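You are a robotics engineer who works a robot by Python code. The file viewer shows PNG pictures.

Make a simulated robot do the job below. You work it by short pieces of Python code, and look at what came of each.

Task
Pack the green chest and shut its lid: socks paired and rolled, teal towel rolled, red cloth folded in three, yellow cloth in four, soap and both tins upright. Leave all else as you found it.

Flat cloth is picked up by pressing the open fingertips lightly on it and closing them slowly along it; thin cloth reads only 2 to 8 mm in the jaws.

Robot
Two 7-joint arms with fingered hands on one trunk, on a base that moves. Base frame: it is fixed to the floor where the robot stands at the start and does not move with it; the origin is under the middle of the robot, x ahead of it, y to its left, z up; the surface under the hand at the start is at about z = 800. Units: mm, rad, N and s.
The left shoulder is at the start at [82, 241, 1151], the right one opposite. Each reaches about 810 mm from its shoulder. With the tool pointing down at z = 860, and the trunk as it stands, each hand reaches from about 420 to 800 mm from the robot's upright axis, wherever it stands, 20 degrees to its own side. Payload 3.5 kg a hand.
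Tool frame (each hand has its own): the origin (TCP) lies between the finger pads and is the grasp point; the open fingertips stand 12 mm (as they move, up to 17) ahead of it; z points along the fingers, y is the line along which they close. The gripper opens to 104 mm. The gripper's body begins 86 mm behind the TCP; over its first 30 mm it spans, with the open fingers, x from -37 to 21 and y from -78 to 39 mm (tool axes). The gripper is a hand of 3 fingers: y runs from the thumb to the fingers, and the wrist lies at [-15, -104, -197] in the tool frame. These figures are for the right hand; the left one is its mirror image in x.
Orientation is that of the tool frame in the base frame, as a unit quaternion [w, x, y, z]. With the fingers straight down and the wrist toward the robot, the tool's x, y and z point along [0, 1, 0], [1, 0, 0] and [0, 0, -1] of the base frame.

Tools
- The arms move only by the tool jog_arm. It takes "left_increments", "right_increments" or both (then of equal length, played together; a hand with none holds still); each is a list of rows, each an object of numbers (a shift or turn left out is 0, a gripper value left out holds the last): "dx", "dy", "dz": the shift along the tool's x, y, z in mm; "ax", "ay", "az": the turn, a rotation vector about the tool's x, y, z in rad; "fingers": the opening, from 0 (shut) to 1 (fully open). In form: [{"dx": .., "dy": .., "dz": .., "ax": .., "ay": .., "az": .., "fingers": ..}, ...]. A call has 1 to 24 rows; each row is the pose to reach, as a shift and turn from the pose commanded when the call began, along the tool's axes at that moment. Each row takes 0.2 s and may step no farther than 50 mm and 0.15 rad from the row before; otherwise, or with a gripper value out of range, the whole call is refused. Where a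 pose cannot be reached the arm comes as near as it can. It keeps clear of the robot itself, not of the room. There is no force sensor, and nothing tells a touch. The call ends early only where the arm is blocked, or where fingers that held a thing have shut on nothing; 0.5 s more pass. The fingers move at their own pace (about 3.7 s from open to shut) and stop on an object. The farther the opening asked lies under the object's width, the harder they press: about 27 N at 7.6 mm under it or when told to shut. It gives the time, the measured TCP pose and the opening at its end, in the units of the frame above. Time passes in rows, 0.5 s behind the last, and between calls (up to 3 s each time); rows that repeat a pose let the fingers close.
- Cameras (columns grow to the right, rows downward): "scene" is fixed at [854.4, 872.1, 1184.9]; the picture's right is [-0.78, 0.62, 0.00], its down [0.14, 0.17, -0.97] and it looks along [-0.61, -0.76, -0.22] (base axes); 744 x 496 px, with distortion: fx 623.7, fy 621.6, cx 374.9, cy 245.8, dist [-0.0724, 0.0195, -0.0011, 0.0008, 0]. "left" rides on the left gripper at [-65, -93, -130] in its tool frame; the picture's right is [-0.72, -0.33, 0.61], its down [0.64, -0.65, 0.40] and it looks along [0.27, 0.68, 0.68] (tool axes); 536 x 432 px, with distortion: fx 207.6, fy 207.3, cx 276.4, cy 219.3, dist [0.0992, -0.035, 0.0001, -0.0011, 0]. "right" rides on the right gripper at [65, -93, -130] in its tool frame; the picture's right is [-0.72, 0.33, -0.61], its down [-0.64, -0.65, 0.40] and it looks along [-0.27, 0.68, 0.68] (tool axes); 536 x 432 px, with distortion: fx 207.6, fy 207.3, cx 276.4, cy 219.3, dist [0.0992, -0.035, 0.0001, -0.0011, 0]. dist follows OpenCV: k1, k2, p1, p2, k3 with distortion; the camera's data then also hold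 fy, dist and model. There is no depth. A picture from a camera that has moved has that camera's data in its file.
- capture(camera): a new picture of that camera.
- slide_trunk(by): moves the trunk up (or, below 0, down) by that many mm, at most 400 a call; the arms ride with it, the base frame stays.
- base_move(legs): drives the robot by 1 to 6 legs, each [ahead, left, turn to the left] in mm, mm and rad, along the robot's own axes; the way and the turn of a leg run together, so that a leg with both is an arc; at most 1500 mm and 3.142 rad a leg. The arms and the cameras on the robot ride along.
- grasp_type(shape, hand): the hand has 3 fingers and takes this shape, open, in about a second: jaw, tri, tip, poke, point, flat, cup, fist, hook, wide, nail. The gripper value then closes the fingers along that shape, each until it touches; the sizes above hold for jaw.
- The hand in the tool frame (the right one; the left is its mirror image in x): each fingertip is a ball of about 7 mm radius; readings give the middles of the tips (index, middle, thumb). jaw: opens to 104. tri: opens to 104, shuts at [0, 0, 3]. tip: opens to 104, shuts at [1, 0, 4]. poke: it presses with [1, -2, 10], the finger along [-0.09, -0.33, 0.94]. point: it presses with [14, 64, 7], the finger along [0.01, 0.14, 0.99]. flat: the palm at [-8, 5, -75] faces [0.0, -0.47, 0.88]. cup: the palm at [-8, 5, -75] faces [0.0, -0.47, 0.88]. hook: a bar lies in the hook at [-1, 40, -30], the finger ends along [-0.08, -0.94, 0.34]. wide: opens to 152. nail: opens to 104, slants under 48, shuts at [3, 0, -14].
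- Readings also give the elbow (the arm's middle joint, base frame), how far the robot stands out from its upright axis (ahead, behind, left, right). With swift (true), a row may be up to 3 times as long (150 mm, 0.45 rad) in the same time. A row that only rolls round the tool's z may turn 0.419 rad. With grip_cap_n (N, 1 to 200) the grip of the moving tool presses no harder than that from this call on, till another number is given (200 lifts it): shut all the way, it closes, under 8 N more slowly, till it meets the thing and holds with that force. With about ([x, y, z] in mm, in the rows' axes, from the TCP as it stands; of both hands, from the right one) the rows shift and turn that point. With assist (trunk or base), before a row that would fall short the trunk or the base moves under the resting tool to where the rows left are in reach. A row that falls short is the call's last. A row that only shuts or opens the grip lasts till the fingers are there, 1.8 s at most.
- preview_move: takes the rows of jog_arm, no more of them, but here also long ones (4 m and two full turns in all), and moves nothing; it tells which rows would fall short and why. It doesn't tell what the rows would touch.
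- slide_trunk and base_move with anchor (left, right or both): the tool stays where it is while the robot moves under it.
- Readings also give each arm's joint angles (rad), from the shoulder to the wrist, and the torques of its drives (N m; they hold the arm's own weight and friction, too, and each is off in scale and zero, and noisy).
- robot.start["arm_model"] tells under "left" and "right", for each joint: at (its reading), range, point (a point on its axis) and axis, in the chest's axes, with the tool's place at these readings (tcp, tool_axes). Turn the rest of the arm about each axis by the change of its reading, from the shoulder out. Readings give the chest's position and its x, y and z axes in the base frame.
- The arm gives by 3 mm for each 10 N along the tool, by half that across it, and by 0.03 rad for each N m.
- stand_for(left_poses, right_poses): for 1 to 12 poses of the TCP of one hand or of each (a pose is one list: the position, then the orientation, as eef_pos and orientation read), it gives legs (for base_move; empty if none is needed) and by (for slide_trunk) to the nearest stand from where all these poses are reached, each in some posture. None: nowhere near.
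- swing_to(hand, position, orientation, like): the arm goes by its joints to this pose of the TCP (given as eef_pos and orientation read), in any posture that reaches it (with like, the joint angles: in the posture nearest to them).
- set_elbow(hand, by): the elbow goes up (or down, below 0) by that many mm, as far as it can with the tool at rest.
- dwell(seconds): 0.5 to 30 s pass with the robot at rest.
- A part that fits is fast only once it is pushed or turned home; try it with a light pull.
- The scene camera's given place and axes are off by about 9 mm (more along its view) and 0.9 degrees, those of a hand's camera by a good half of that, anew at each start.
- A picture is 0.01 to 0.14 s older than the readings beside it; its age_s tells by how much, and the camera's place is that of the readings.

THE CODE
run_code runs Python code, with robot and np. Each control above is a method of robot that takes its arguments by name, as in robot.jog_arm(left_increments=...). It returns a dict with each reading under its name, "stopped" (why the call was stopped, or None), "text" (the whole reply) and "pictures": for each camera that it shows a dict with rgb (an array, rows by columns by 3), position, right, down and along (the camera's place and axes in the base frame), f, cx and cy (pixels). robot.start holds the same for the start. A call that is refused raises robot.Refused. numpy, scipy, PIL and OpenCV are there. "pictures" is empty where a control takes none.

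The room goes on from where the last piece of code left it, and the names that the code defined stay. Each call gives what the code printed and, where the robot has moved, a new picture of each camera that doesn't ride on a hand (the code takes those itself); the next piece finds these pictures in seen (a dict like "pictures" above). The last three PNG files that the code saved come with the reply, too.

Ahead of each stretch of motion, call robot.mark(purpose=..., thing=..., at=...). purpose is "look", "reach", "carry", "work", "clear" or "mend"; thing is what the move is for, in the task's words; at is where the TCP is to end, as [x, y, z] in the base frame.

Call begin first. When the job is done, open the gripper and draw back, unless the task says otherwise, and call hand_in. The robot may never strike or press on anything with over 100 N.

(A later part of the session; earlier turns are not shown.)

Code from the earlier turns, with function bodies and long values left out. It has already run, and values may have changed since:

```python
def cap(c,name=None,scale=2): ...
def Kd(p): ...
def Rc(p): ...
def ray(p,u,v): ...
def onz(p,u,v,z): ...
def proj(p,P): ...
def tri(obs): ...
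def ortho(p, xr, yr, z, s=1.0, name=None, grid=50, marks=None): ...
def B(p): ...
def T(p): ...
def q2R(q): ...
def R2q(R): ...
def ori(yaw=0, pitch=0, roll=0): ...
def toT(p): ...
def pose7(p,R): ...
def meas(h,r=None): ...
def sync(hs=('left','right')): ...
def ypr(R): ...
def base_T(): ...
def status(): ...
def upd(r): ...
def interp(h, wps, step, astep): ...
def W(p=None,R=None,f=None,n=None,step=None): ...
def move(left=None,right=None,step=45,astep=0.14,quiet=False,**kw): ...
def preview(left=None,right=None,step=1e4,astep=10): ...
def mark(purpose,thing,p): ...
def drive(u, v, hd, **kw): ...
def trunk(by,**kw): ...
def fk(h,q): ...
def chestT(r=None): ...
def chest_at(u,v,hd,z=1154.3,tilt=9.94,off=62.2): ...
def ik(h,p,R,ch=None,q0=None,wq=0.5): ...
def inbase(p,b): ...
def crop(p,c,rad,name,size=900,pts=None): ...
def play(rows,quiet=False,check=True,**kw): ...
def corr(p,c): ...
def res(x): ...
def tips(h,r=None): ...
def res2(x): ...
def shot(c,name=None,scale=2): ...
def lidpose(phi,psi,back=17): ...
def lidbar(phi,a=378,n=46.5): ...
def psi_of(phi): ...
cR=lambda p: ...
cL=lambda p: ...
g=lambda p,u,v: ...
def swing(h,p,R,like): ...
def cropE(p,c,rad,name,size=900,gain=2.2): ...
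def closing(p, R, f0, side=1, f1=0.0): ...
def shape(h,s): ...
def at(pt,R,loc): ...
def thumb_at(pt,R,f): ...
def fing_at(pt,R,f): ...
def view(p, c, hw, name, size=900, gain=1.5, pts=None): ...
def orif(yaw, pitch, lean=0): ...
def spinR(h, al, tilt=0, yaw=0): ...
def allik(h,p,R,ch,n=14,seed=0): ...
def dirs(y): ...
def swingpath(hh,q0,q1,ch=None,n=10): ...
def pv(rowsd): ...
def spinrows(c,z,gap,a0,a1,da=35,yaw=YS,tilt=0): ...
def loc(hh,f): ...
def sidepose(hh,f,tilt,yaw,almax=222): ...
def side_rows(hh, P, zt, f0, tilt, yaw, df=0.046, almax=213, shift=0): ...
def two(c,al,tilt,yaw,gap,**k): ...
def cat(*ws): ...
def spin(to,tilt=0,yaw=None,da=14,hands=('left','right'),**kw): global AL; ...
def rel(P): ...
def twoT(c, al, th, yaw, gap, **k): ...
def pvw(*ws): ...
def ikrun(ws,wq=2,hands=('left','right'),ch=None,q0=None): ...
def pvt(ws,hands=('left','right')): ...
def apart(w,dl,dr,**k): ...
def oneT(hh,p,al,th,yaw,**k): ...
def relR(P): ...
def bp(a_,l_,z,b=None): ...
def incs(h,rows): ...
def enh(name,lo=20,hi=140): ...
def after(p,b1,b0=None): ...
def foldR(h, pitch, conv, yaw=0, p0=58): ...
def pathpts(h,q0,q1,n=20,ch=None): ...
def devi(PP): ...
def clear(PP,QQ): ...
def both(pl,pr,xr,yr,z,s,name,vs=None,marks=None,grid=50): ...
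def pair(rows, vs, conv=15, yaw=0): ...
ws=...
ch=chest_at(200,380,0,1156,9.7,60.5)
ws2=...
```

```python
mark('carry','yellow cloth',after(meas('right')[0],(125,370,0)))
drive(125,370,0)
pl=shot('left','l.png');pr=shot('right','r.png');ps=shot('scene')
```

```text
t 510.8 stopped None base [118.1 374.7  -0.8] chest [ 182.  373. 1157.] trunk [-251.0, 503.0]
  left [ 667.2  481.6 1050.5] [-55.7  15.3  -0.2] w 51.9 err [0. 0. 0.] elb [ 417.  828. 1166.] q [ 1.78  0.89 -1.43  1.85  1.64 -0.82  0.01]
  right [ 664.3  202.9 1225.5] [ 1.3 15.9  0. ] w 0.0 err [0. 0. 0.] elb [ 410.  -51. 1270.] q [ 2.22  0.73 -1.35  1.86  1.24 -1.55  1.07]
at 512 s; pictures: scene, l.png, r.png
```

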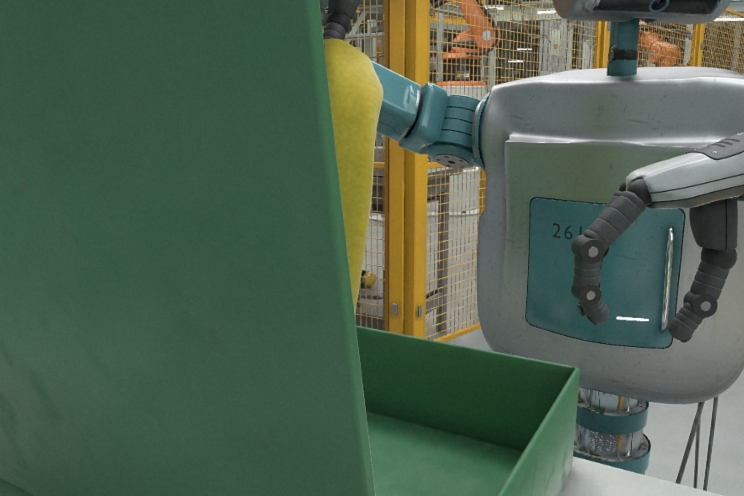

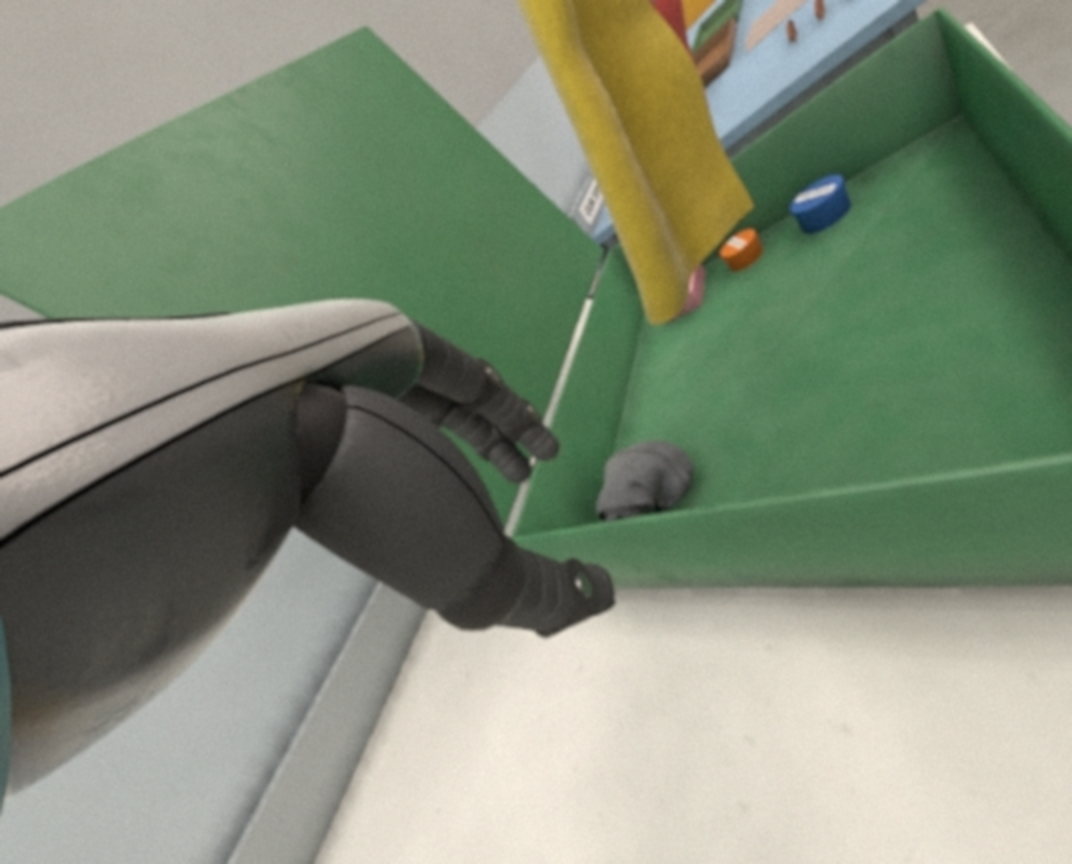

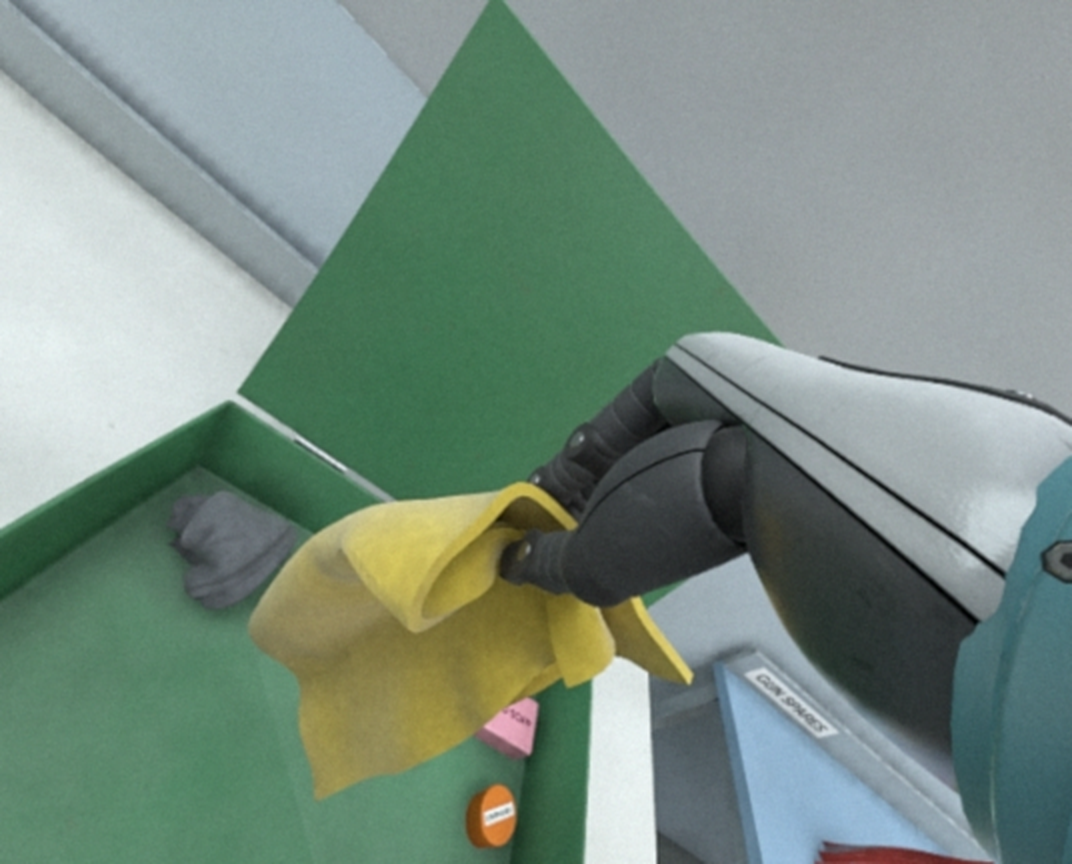

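```python
def t2(a,b,pa=None,pb=None):
    X,e=tri([(pa or pl,a[0]/2,a[1]/2),(pb or pr,b[0]/2,b[1]/2)]);return X.round(),e
print(t2((753,205),(318,798)));print(t2((662,320),(262,645)));print(t2((692,270),(298,680)))
view(pl,[660,200,1060],190,'a.png',gain=1.3)
```

```text
(array([634., 153., 970.]), [array([ 1.6, -0.8]), array([ 1.2, -2.5])])
(array([700., 242., 962.]), [array([ 6.3, -2. ]), array([ 4.3, -8. ])])
(array([680., 206., 973.]), [array([ 1.5, -0.5]), array([ 1.1, -2. ])])
at 512 s; pictures: a.png
```

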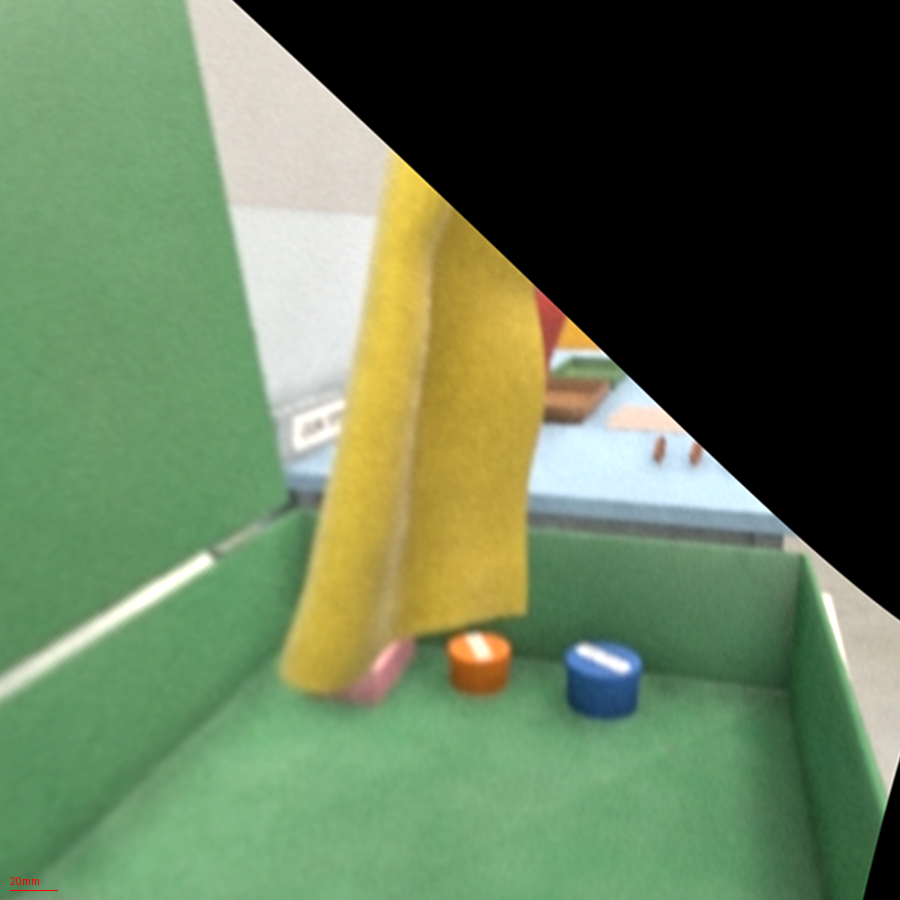

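```python
mark('work','yellow cloth',[850,198,955])
move(right=[W([625,198,1130],ori(2,12,0),n=4),W([615,198,1078],ori(2,10,0),n=3),W([660,198,1064],ori(2,10,0),n=3),W([720,198,1043],ori(2,9,0),n=3),W([790,198,1000],ori(2,8,0),n=4),W([850,198,955],ori(2,8,0),n=4)])
pl=shot('left','l.png');pr=shot('right','r.png')
view(pl,[790,200,870],150,'a.png',gain=1.3)
```

```text
t 517.1 stopped None base [118.1 374.2  -0.8] chest [ 182.  372. 1156.] trunk [-251.0, 503.0]
  left [ 667.1  480.7 1050.6] [-55.7  15.3  -0.2] w 51.9 err [-0.1 -0.9  0.1] elb [ 418.  827. 1166.] q [ 1.78  0.89 -1.43  1.85  1.64 -0.82  0.01]
  right [850.  198.6 954.8] [2.2 8.1 0.1] w 0.0 err [ 0.   0.6 -0.2] elb [ 483.   28. 1142.] q [ 1.7   0.43 -1.56  1.11  1.   -0.94  0.81]
at 518 s; pictures: scene, l.png, r.png, a.png
```

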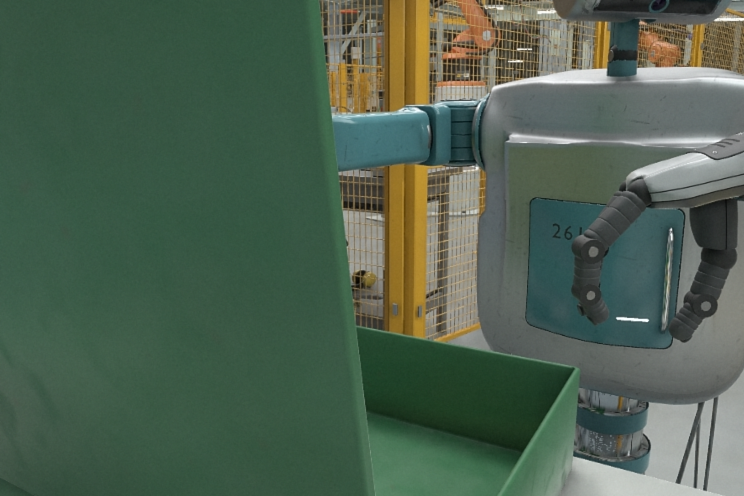

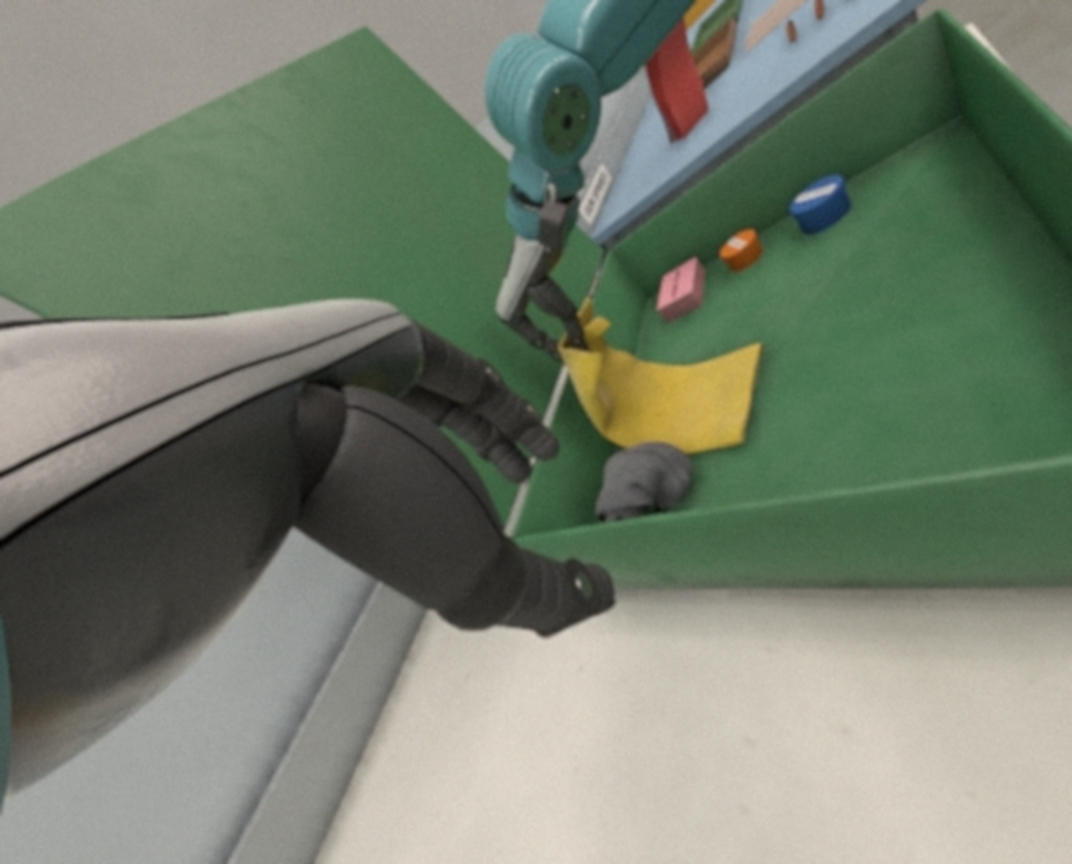

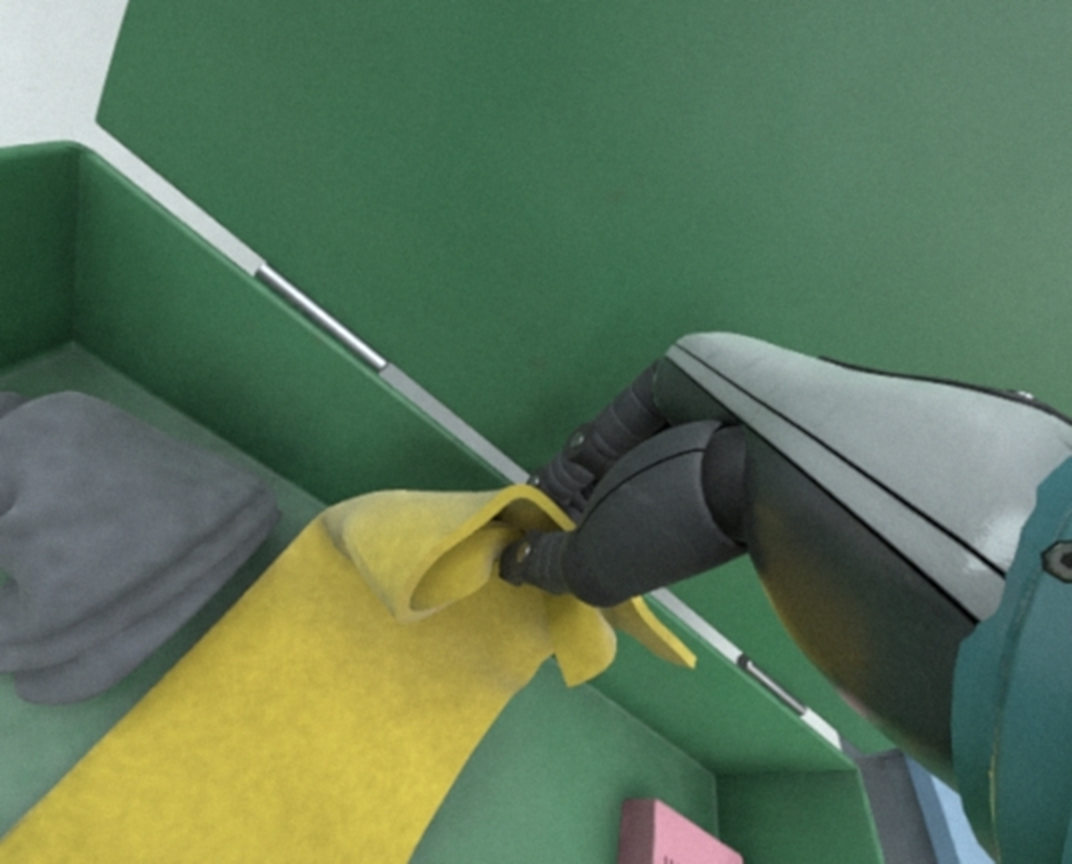

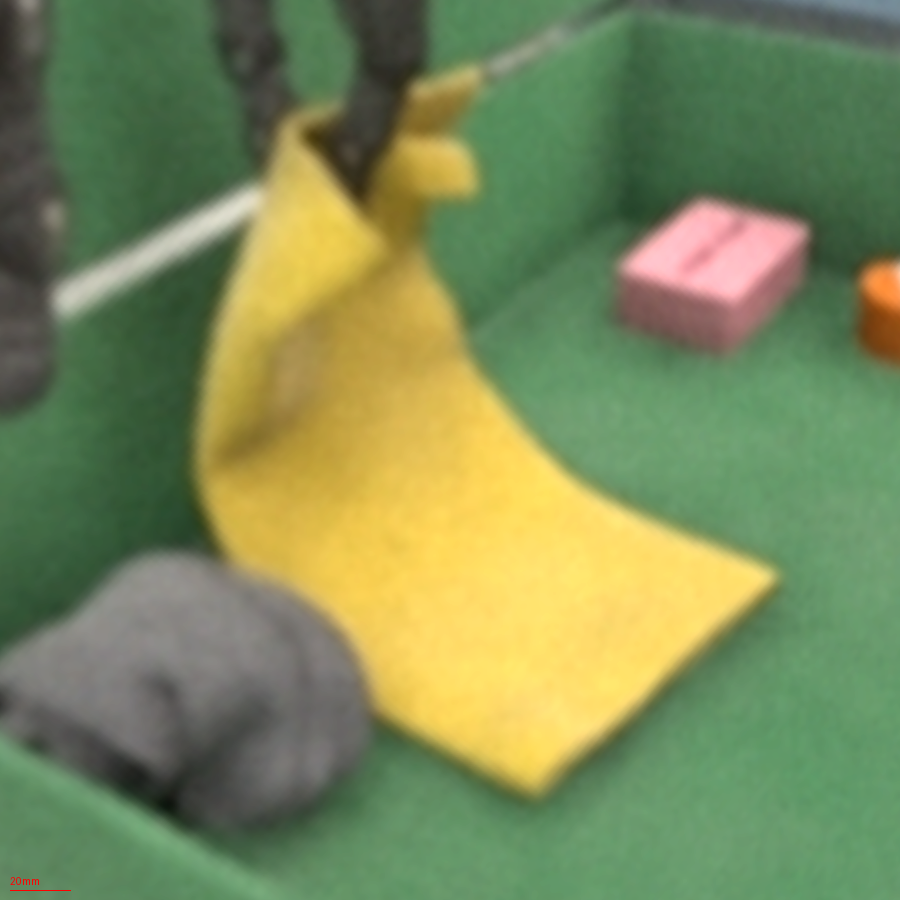

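```python
both(pl,pr,(640,900),(60,340),812,2.4,'a.png')
print(onz(pl,761/2,344/2,812).round(),onz(pl,744/2,442/2,815).round())
```

```text
[696. 131. 812.] [707. 272. 815.]
at 518 s; pictures: a.png
```

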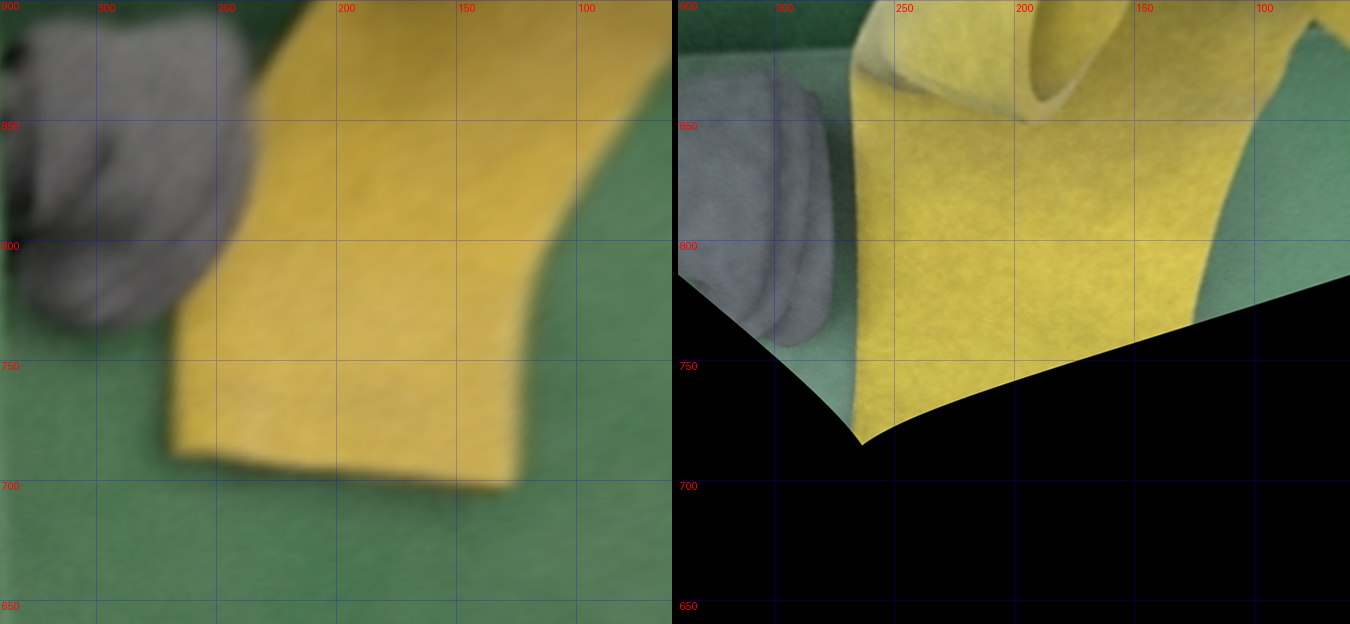

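```python
mark('work','yellow cloth',[752,202,856])
move(right=[W([838,199,935],ori(2,11,0),n=2),W([800,201,898],ori(2,17,0),n=4),W([752,203,858],ori(2,24,0),n=5)])
pl=shot('left','l.png');pr=shot('right','r.png')
view(pl,[770,200,840],120,'a.png',gain=1.3)
print(t2((761,344),(0,0))[0] if 0 else '')
both(pl,pr,(640,900),(60,340),814,2.4,'b.png')
```

```text
t 520.3 stopped None base [118.1 374.2  -0.8] chest [ 181.  372. 1157.] trunk [-251.0, 503.0]
  left [ 667.1  480.5 1050.7] [-55.7  15.3  -0.2] w 51.9 err [-0.1 -1.   0.2] elb [ 417.  827. 1166.] q [ 1.78  0.89 -1.43  1.85  1.64 -0.82  0.01]
  right [751.8 203.7 858.1] [ 2.2 24.   0.2] w 0.0 err [-0.2  0.7  0.1] elb [ 429.  -45. 1069.] q [ 1.4   0.7  -1.64  1.76  0.14 -1.01  1.54]
at 521 s; pictures: scene, r.png, a.png, b.png
```

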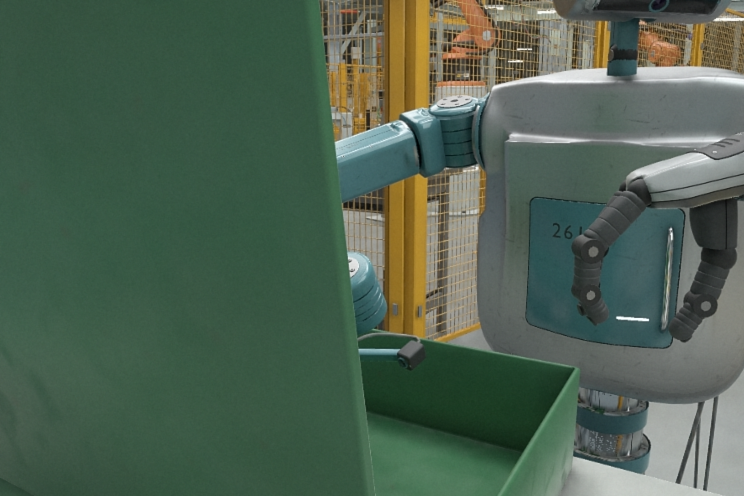

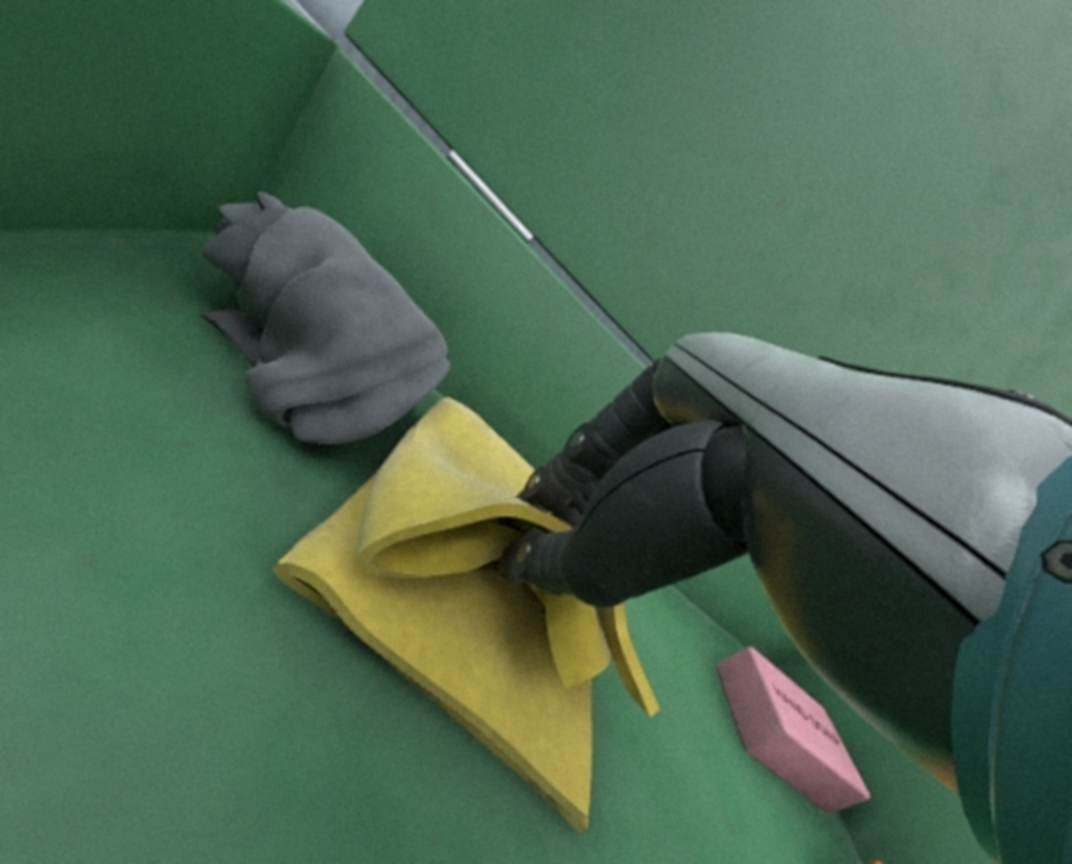

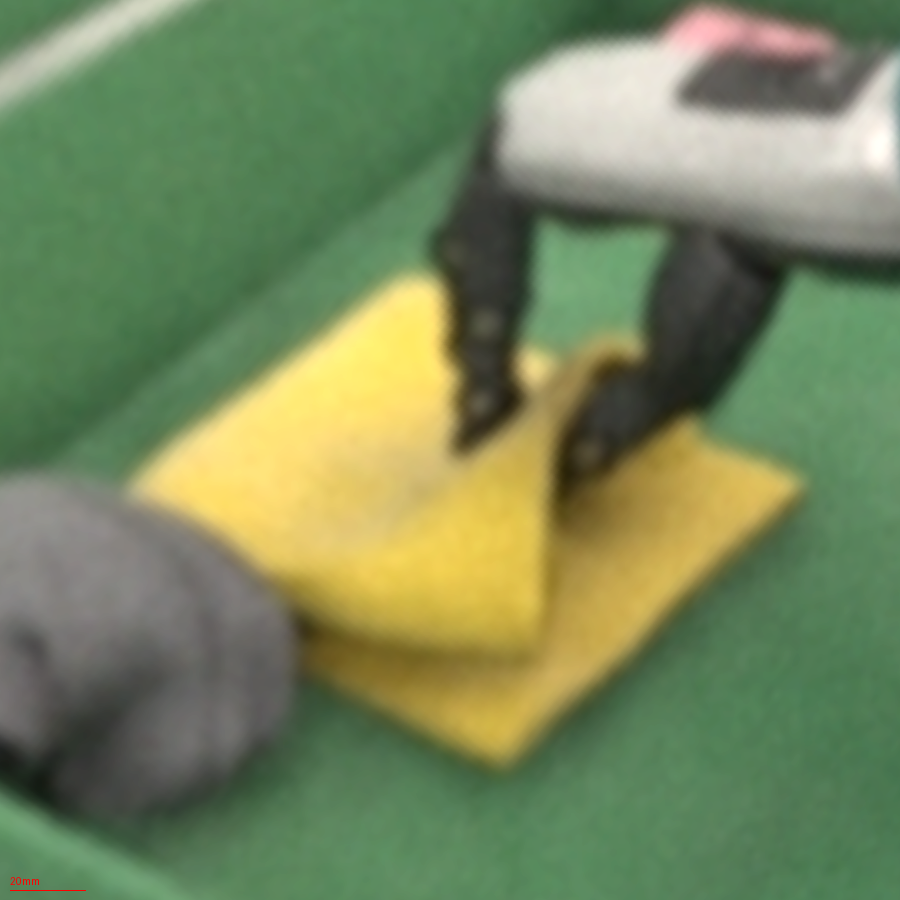

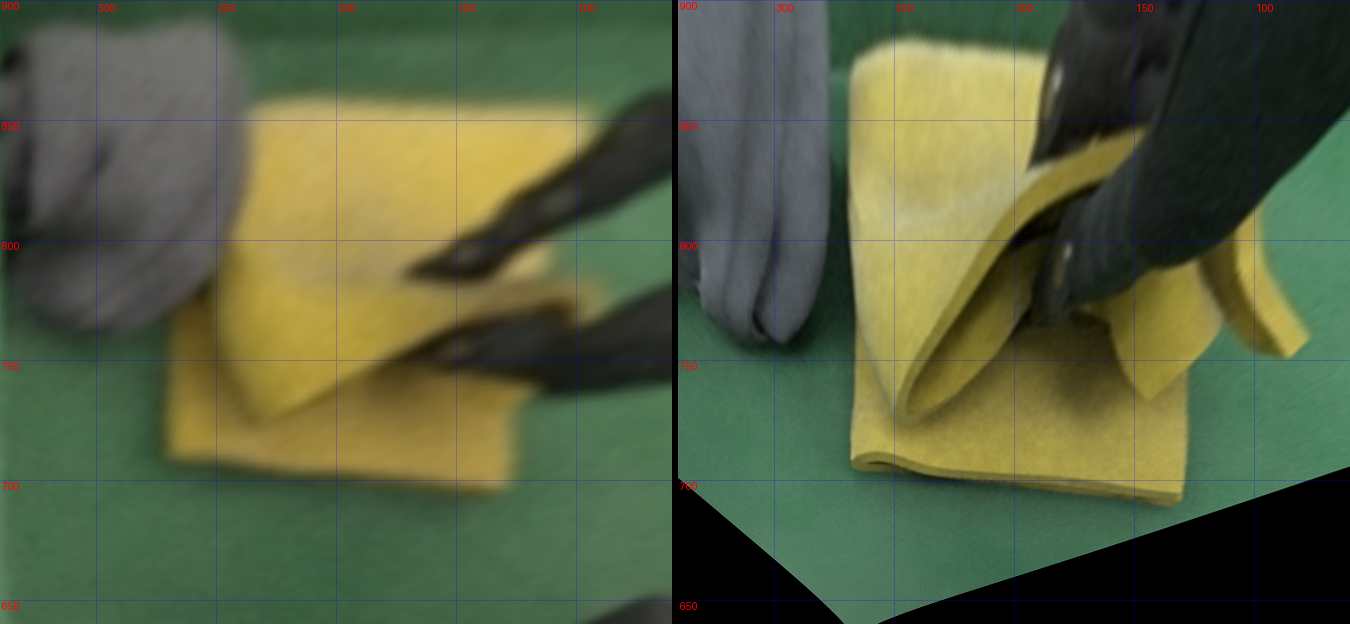

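```python
mark('work','yellow cloth',[722,203,838])
move(right=[W([722,203,850],ori(2,25,0),n=4),W([722,203,838],ori(2,25,0),n=3)])
pl=shot('left');pr=shot('right','r.png')
both(pl,pr,(640,900),(60,340),814,2.4,'b.png')
```

```text
t 522.5 stopped None base [118.1 374.2  -0.8] chest [ 181.  372. 1157.] trunk [-251.0, 503.0]
  left [ 667.   480.5 1050.7] [-55.7  15.3  -0.2] w 51.9 err [-0.2 -1.1  0.2] elb [ 417.  827. 1166.] q [ 1.78  0.89 -1.43  1.85  1.64 -0.82  0.01]
  right [722.2 203.1 837.8] [ 2.1 25.1  0.2] w 0.0 err [ 0.2  0.1 -0.2] elb [ 415.  -54. 1052.] q [ 1.31  0.74 -1.64  1.86  0.01 -1.06  1.6 ]
at 523 s; pictures: scene, r.png, b.png
```

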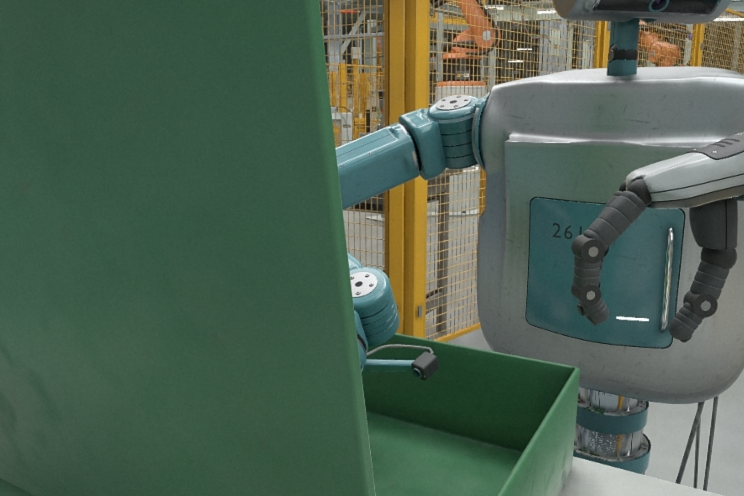

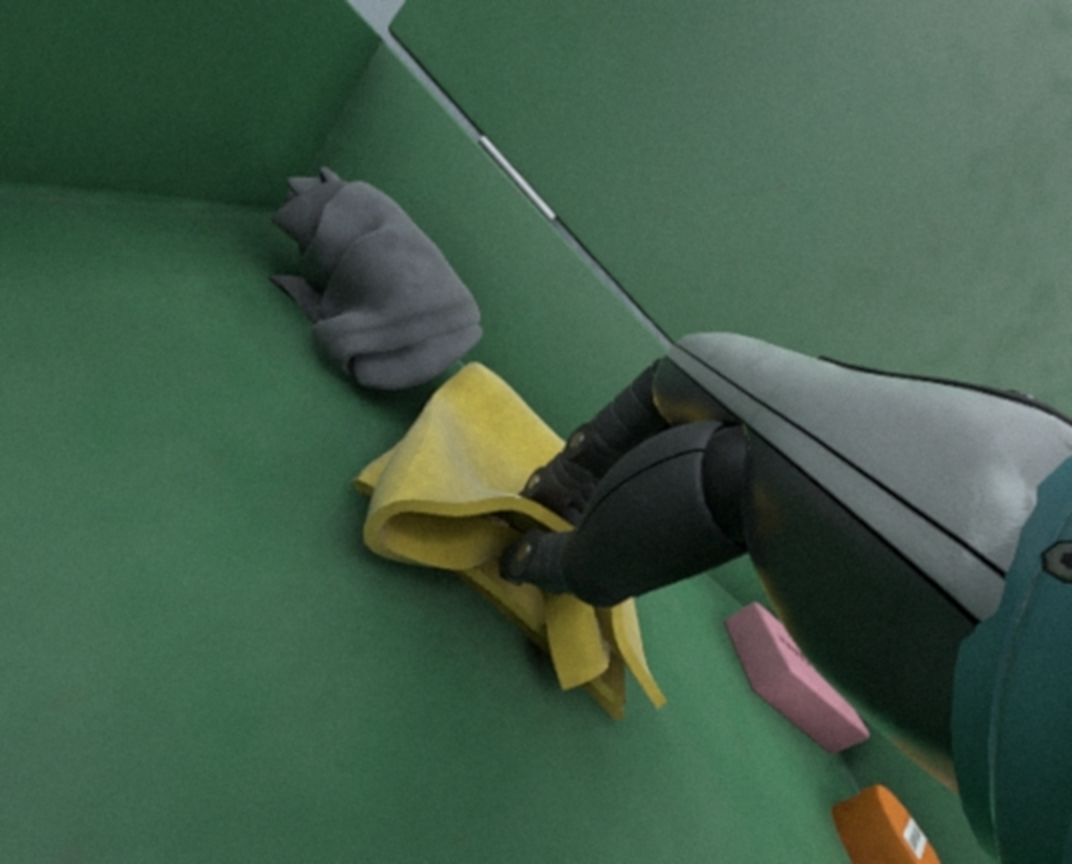

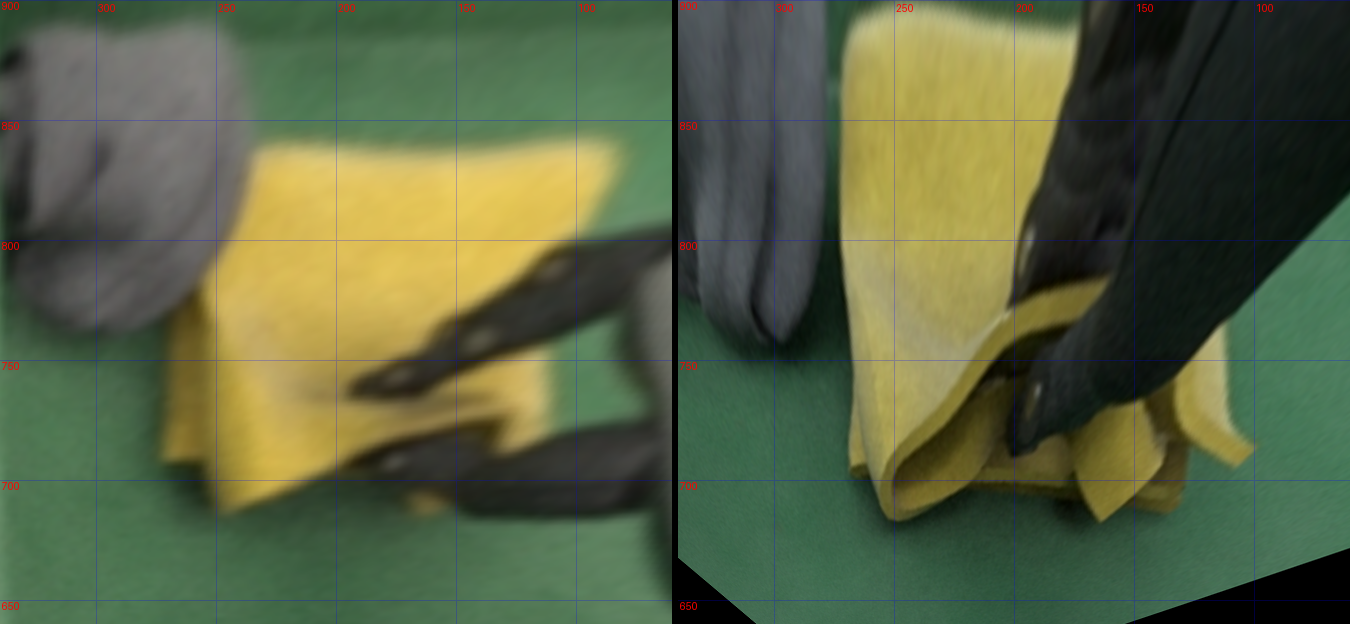

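```python
mark('clear','yellow cloth',[680,230,1040])
move(right=[W([722,203,839],ori(2,20,0),f=0.15,n=3),W([712,203,841],ori(2,14,0),f=0.4,n=4),W([700,203,870],ori(2,10,0),n=2),W([680,230,1040],ori(2,5,0),n=5)])
pl=shot('left');pr=shot('right','r.png')
both(pl,pr,(640,900),(60,340),820,2.4,'b.png')
```

```text
t 525.8 stopped None base [118.1 374.2  -0.8] chest [ 181.  372. 1158.] trunk [-251.0, 503.0]
  left [ 667.   480.3 1050.5] [-55.7  15.3  -0.2] w 51.9 err [-0.1 -1.2  0. ] elb [ 417.  827. 1167.] q [ 1.78  0.89 -1.43  1.85  1.64 -0.82  0.01]
  right [ 679.4  230.2 1039.7] [2.1 5.2 0.1] w 40.6 err [-0.6  0.2 -0.3] elb [ 445.  -42. 1183.] q [ 1.84  0.69 -1.45  1.94  1.02 -1.44  1.21]
at 526 s; pictures: scene, r.png, b.png
```

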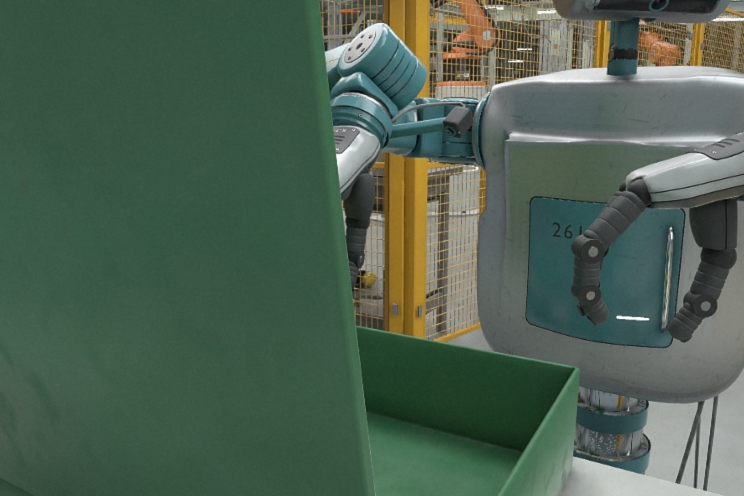

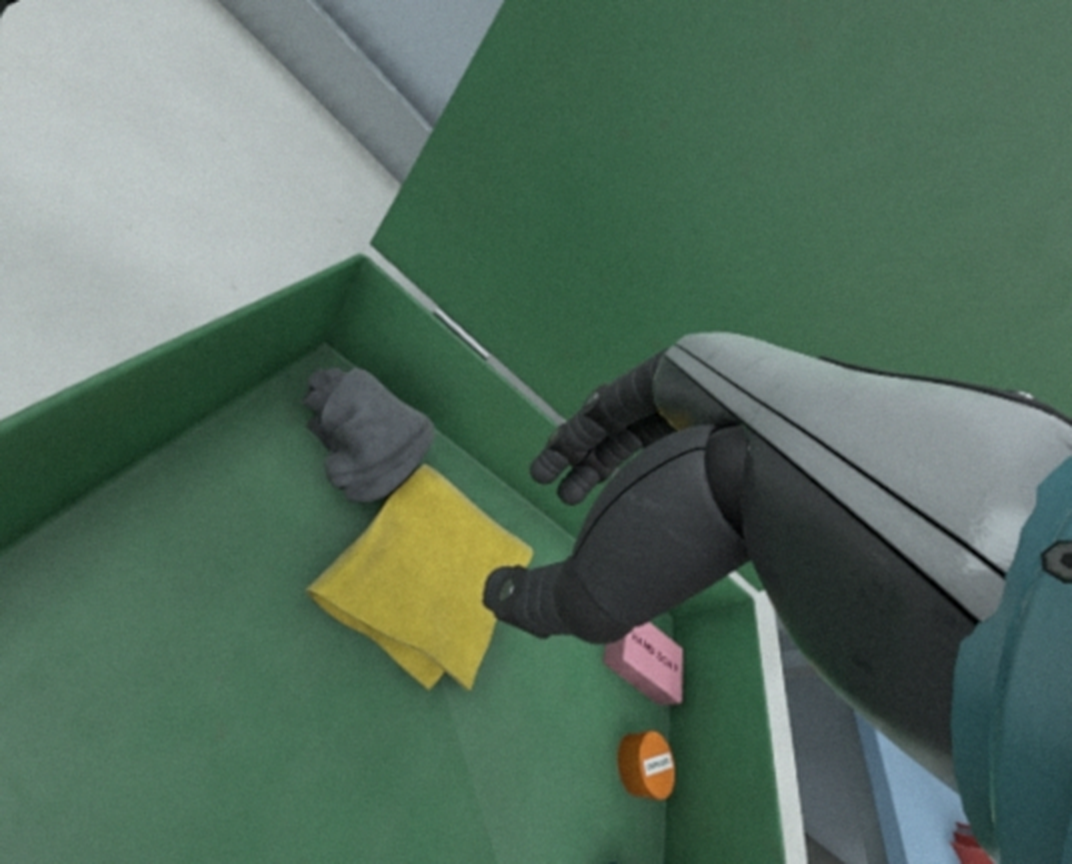

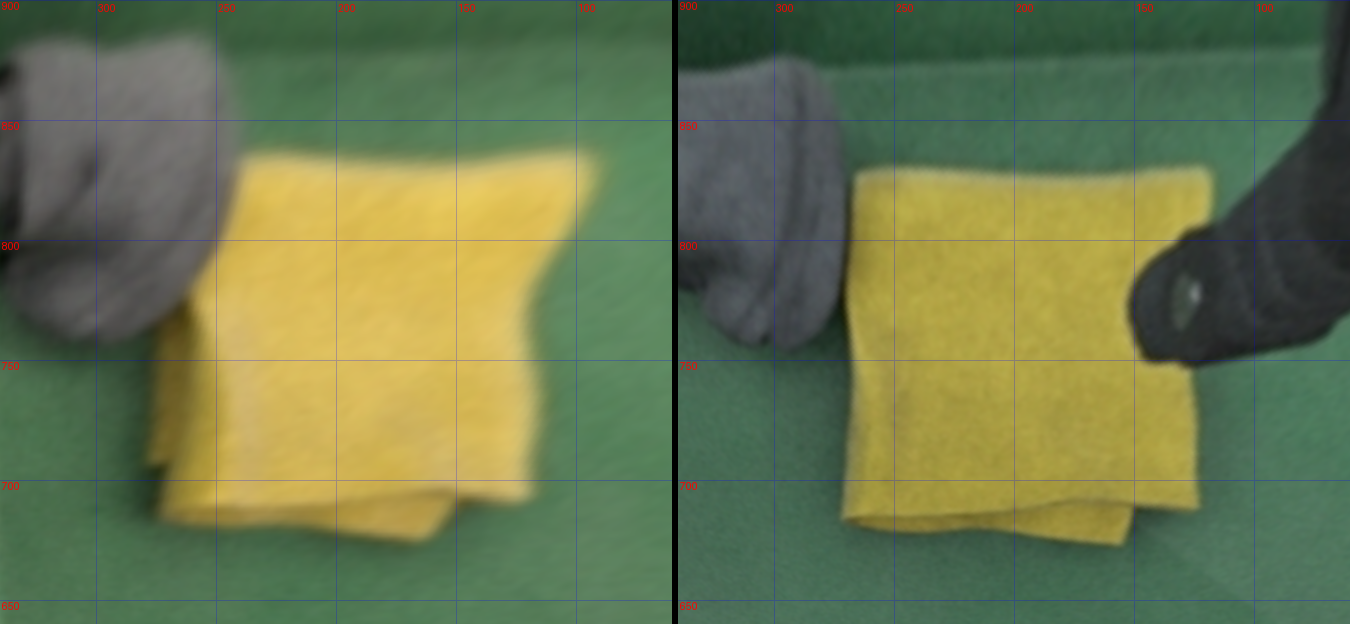

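```python
mark('reach','red cloth',after(meas('right')[0],(200,1010,0)))
drive(200,1010,0)
pl=shot('left','l.png');pr=shot('right','r.png')
both(pl,pr,(780,1080),(880,1200),825,2.2,'b.png')
```

```text
t 529.5 stopped None base [ 201.6 1017.8    0.1] chest [ 263. 1017. 1158.] trunk [-252.0, 502.0]
  left [ 748.  1129.8 1050.6] [-55.1  15.2  -0.2] w 51.9 err [0. 0. 0.] elb [ 495. 1475. 1167.] q [ 1.78  0.89 -1.43  1.85  1.64 -0.82  0.01]
  right [ 763.3  879.6 1039.9] [ 2.6  4.9 -0.1] w 40.6 err [0. 0. 0.] elb [ 531.  607. 1184.] q [ 1.84  0.69 -1.45  1.93  1.03 -1.45  1.2 ]
at 530 s; pictures: scene, l.png, r.png, b.png
```

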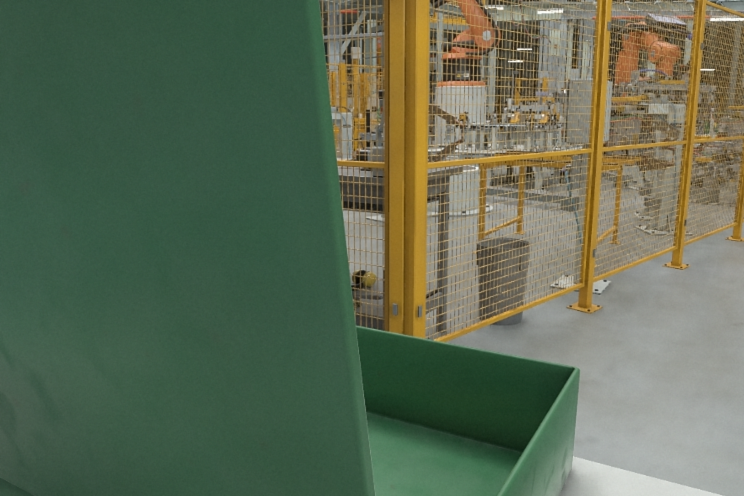

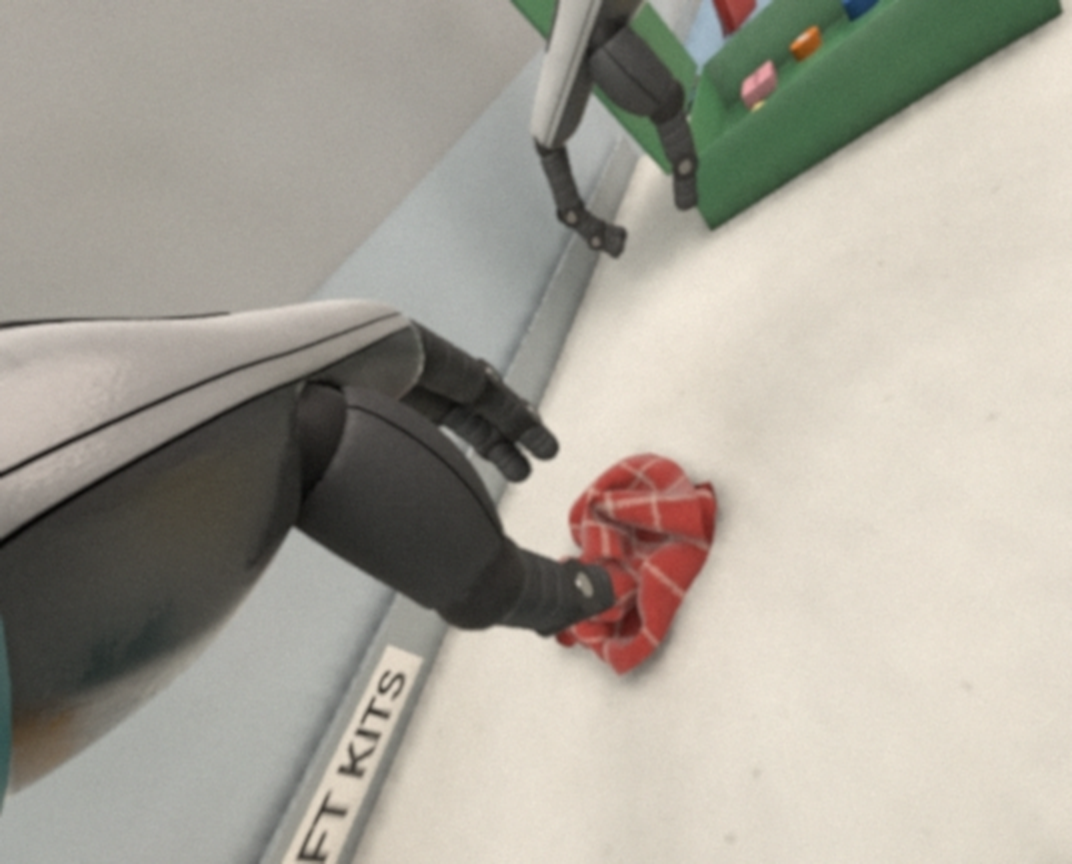

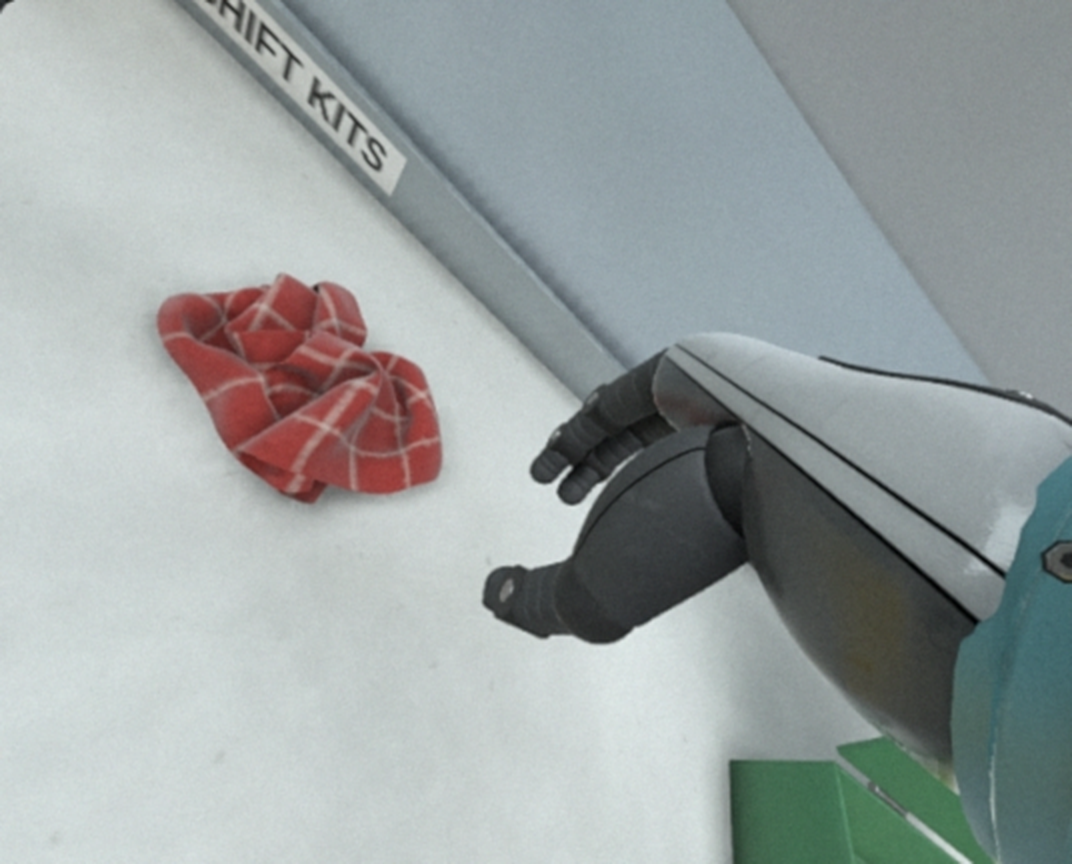

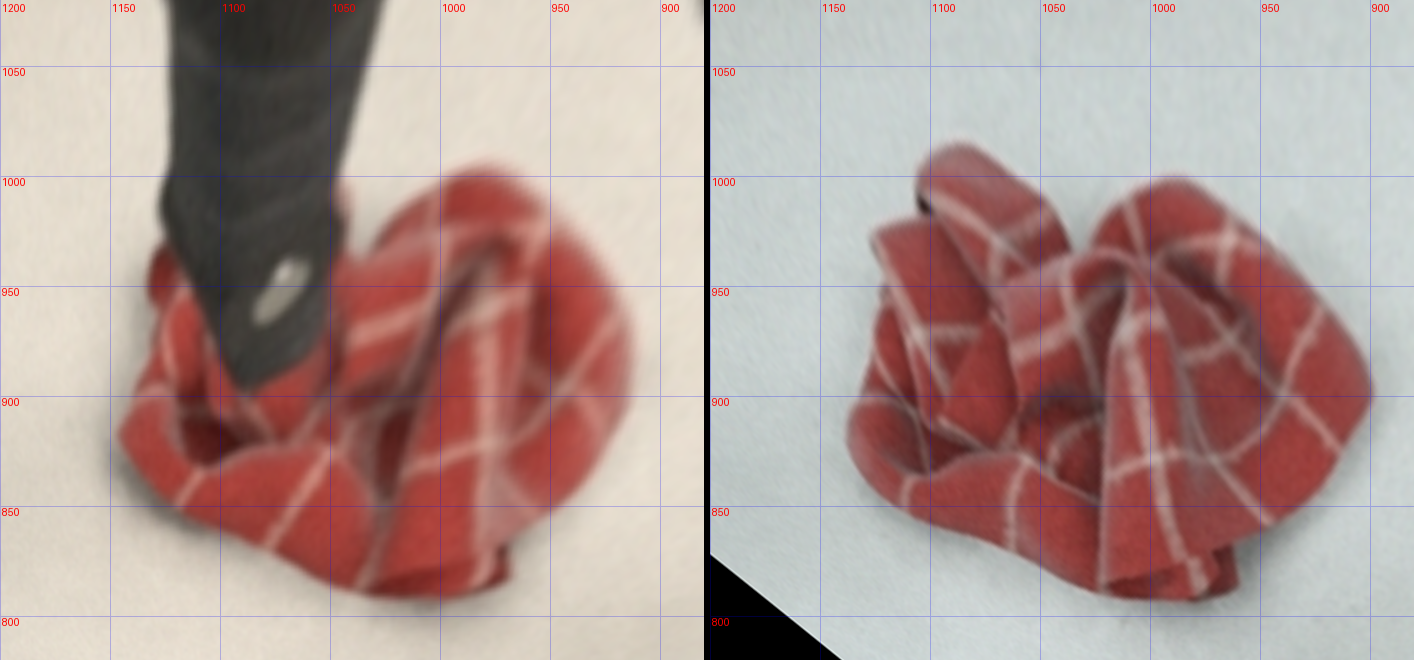

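```python
f1=view(pl,[880,1010,830],100,'a.png',gain=1.3);f2=view(pr,[880,1010,830],100,'b.png',gain=1.4)
print(t2((657,508),(325,425)),t2((707,503),(292,468)),t2((607,503),(364,385)))
```

```text
(array([866., 997., 833.]), [array([-0.6, -0. ]), array([-0.5,  0.6])]) (array([825., 988., 819.]), [array([-2.3, -0.1]), array([-1.9,  2.2])]) (array([ 908., 1000.,  857.]), [array([0.7, 0.1]), array([ 0.5, -0.7])])
at 530 s; pictures: a.png, b.png
```

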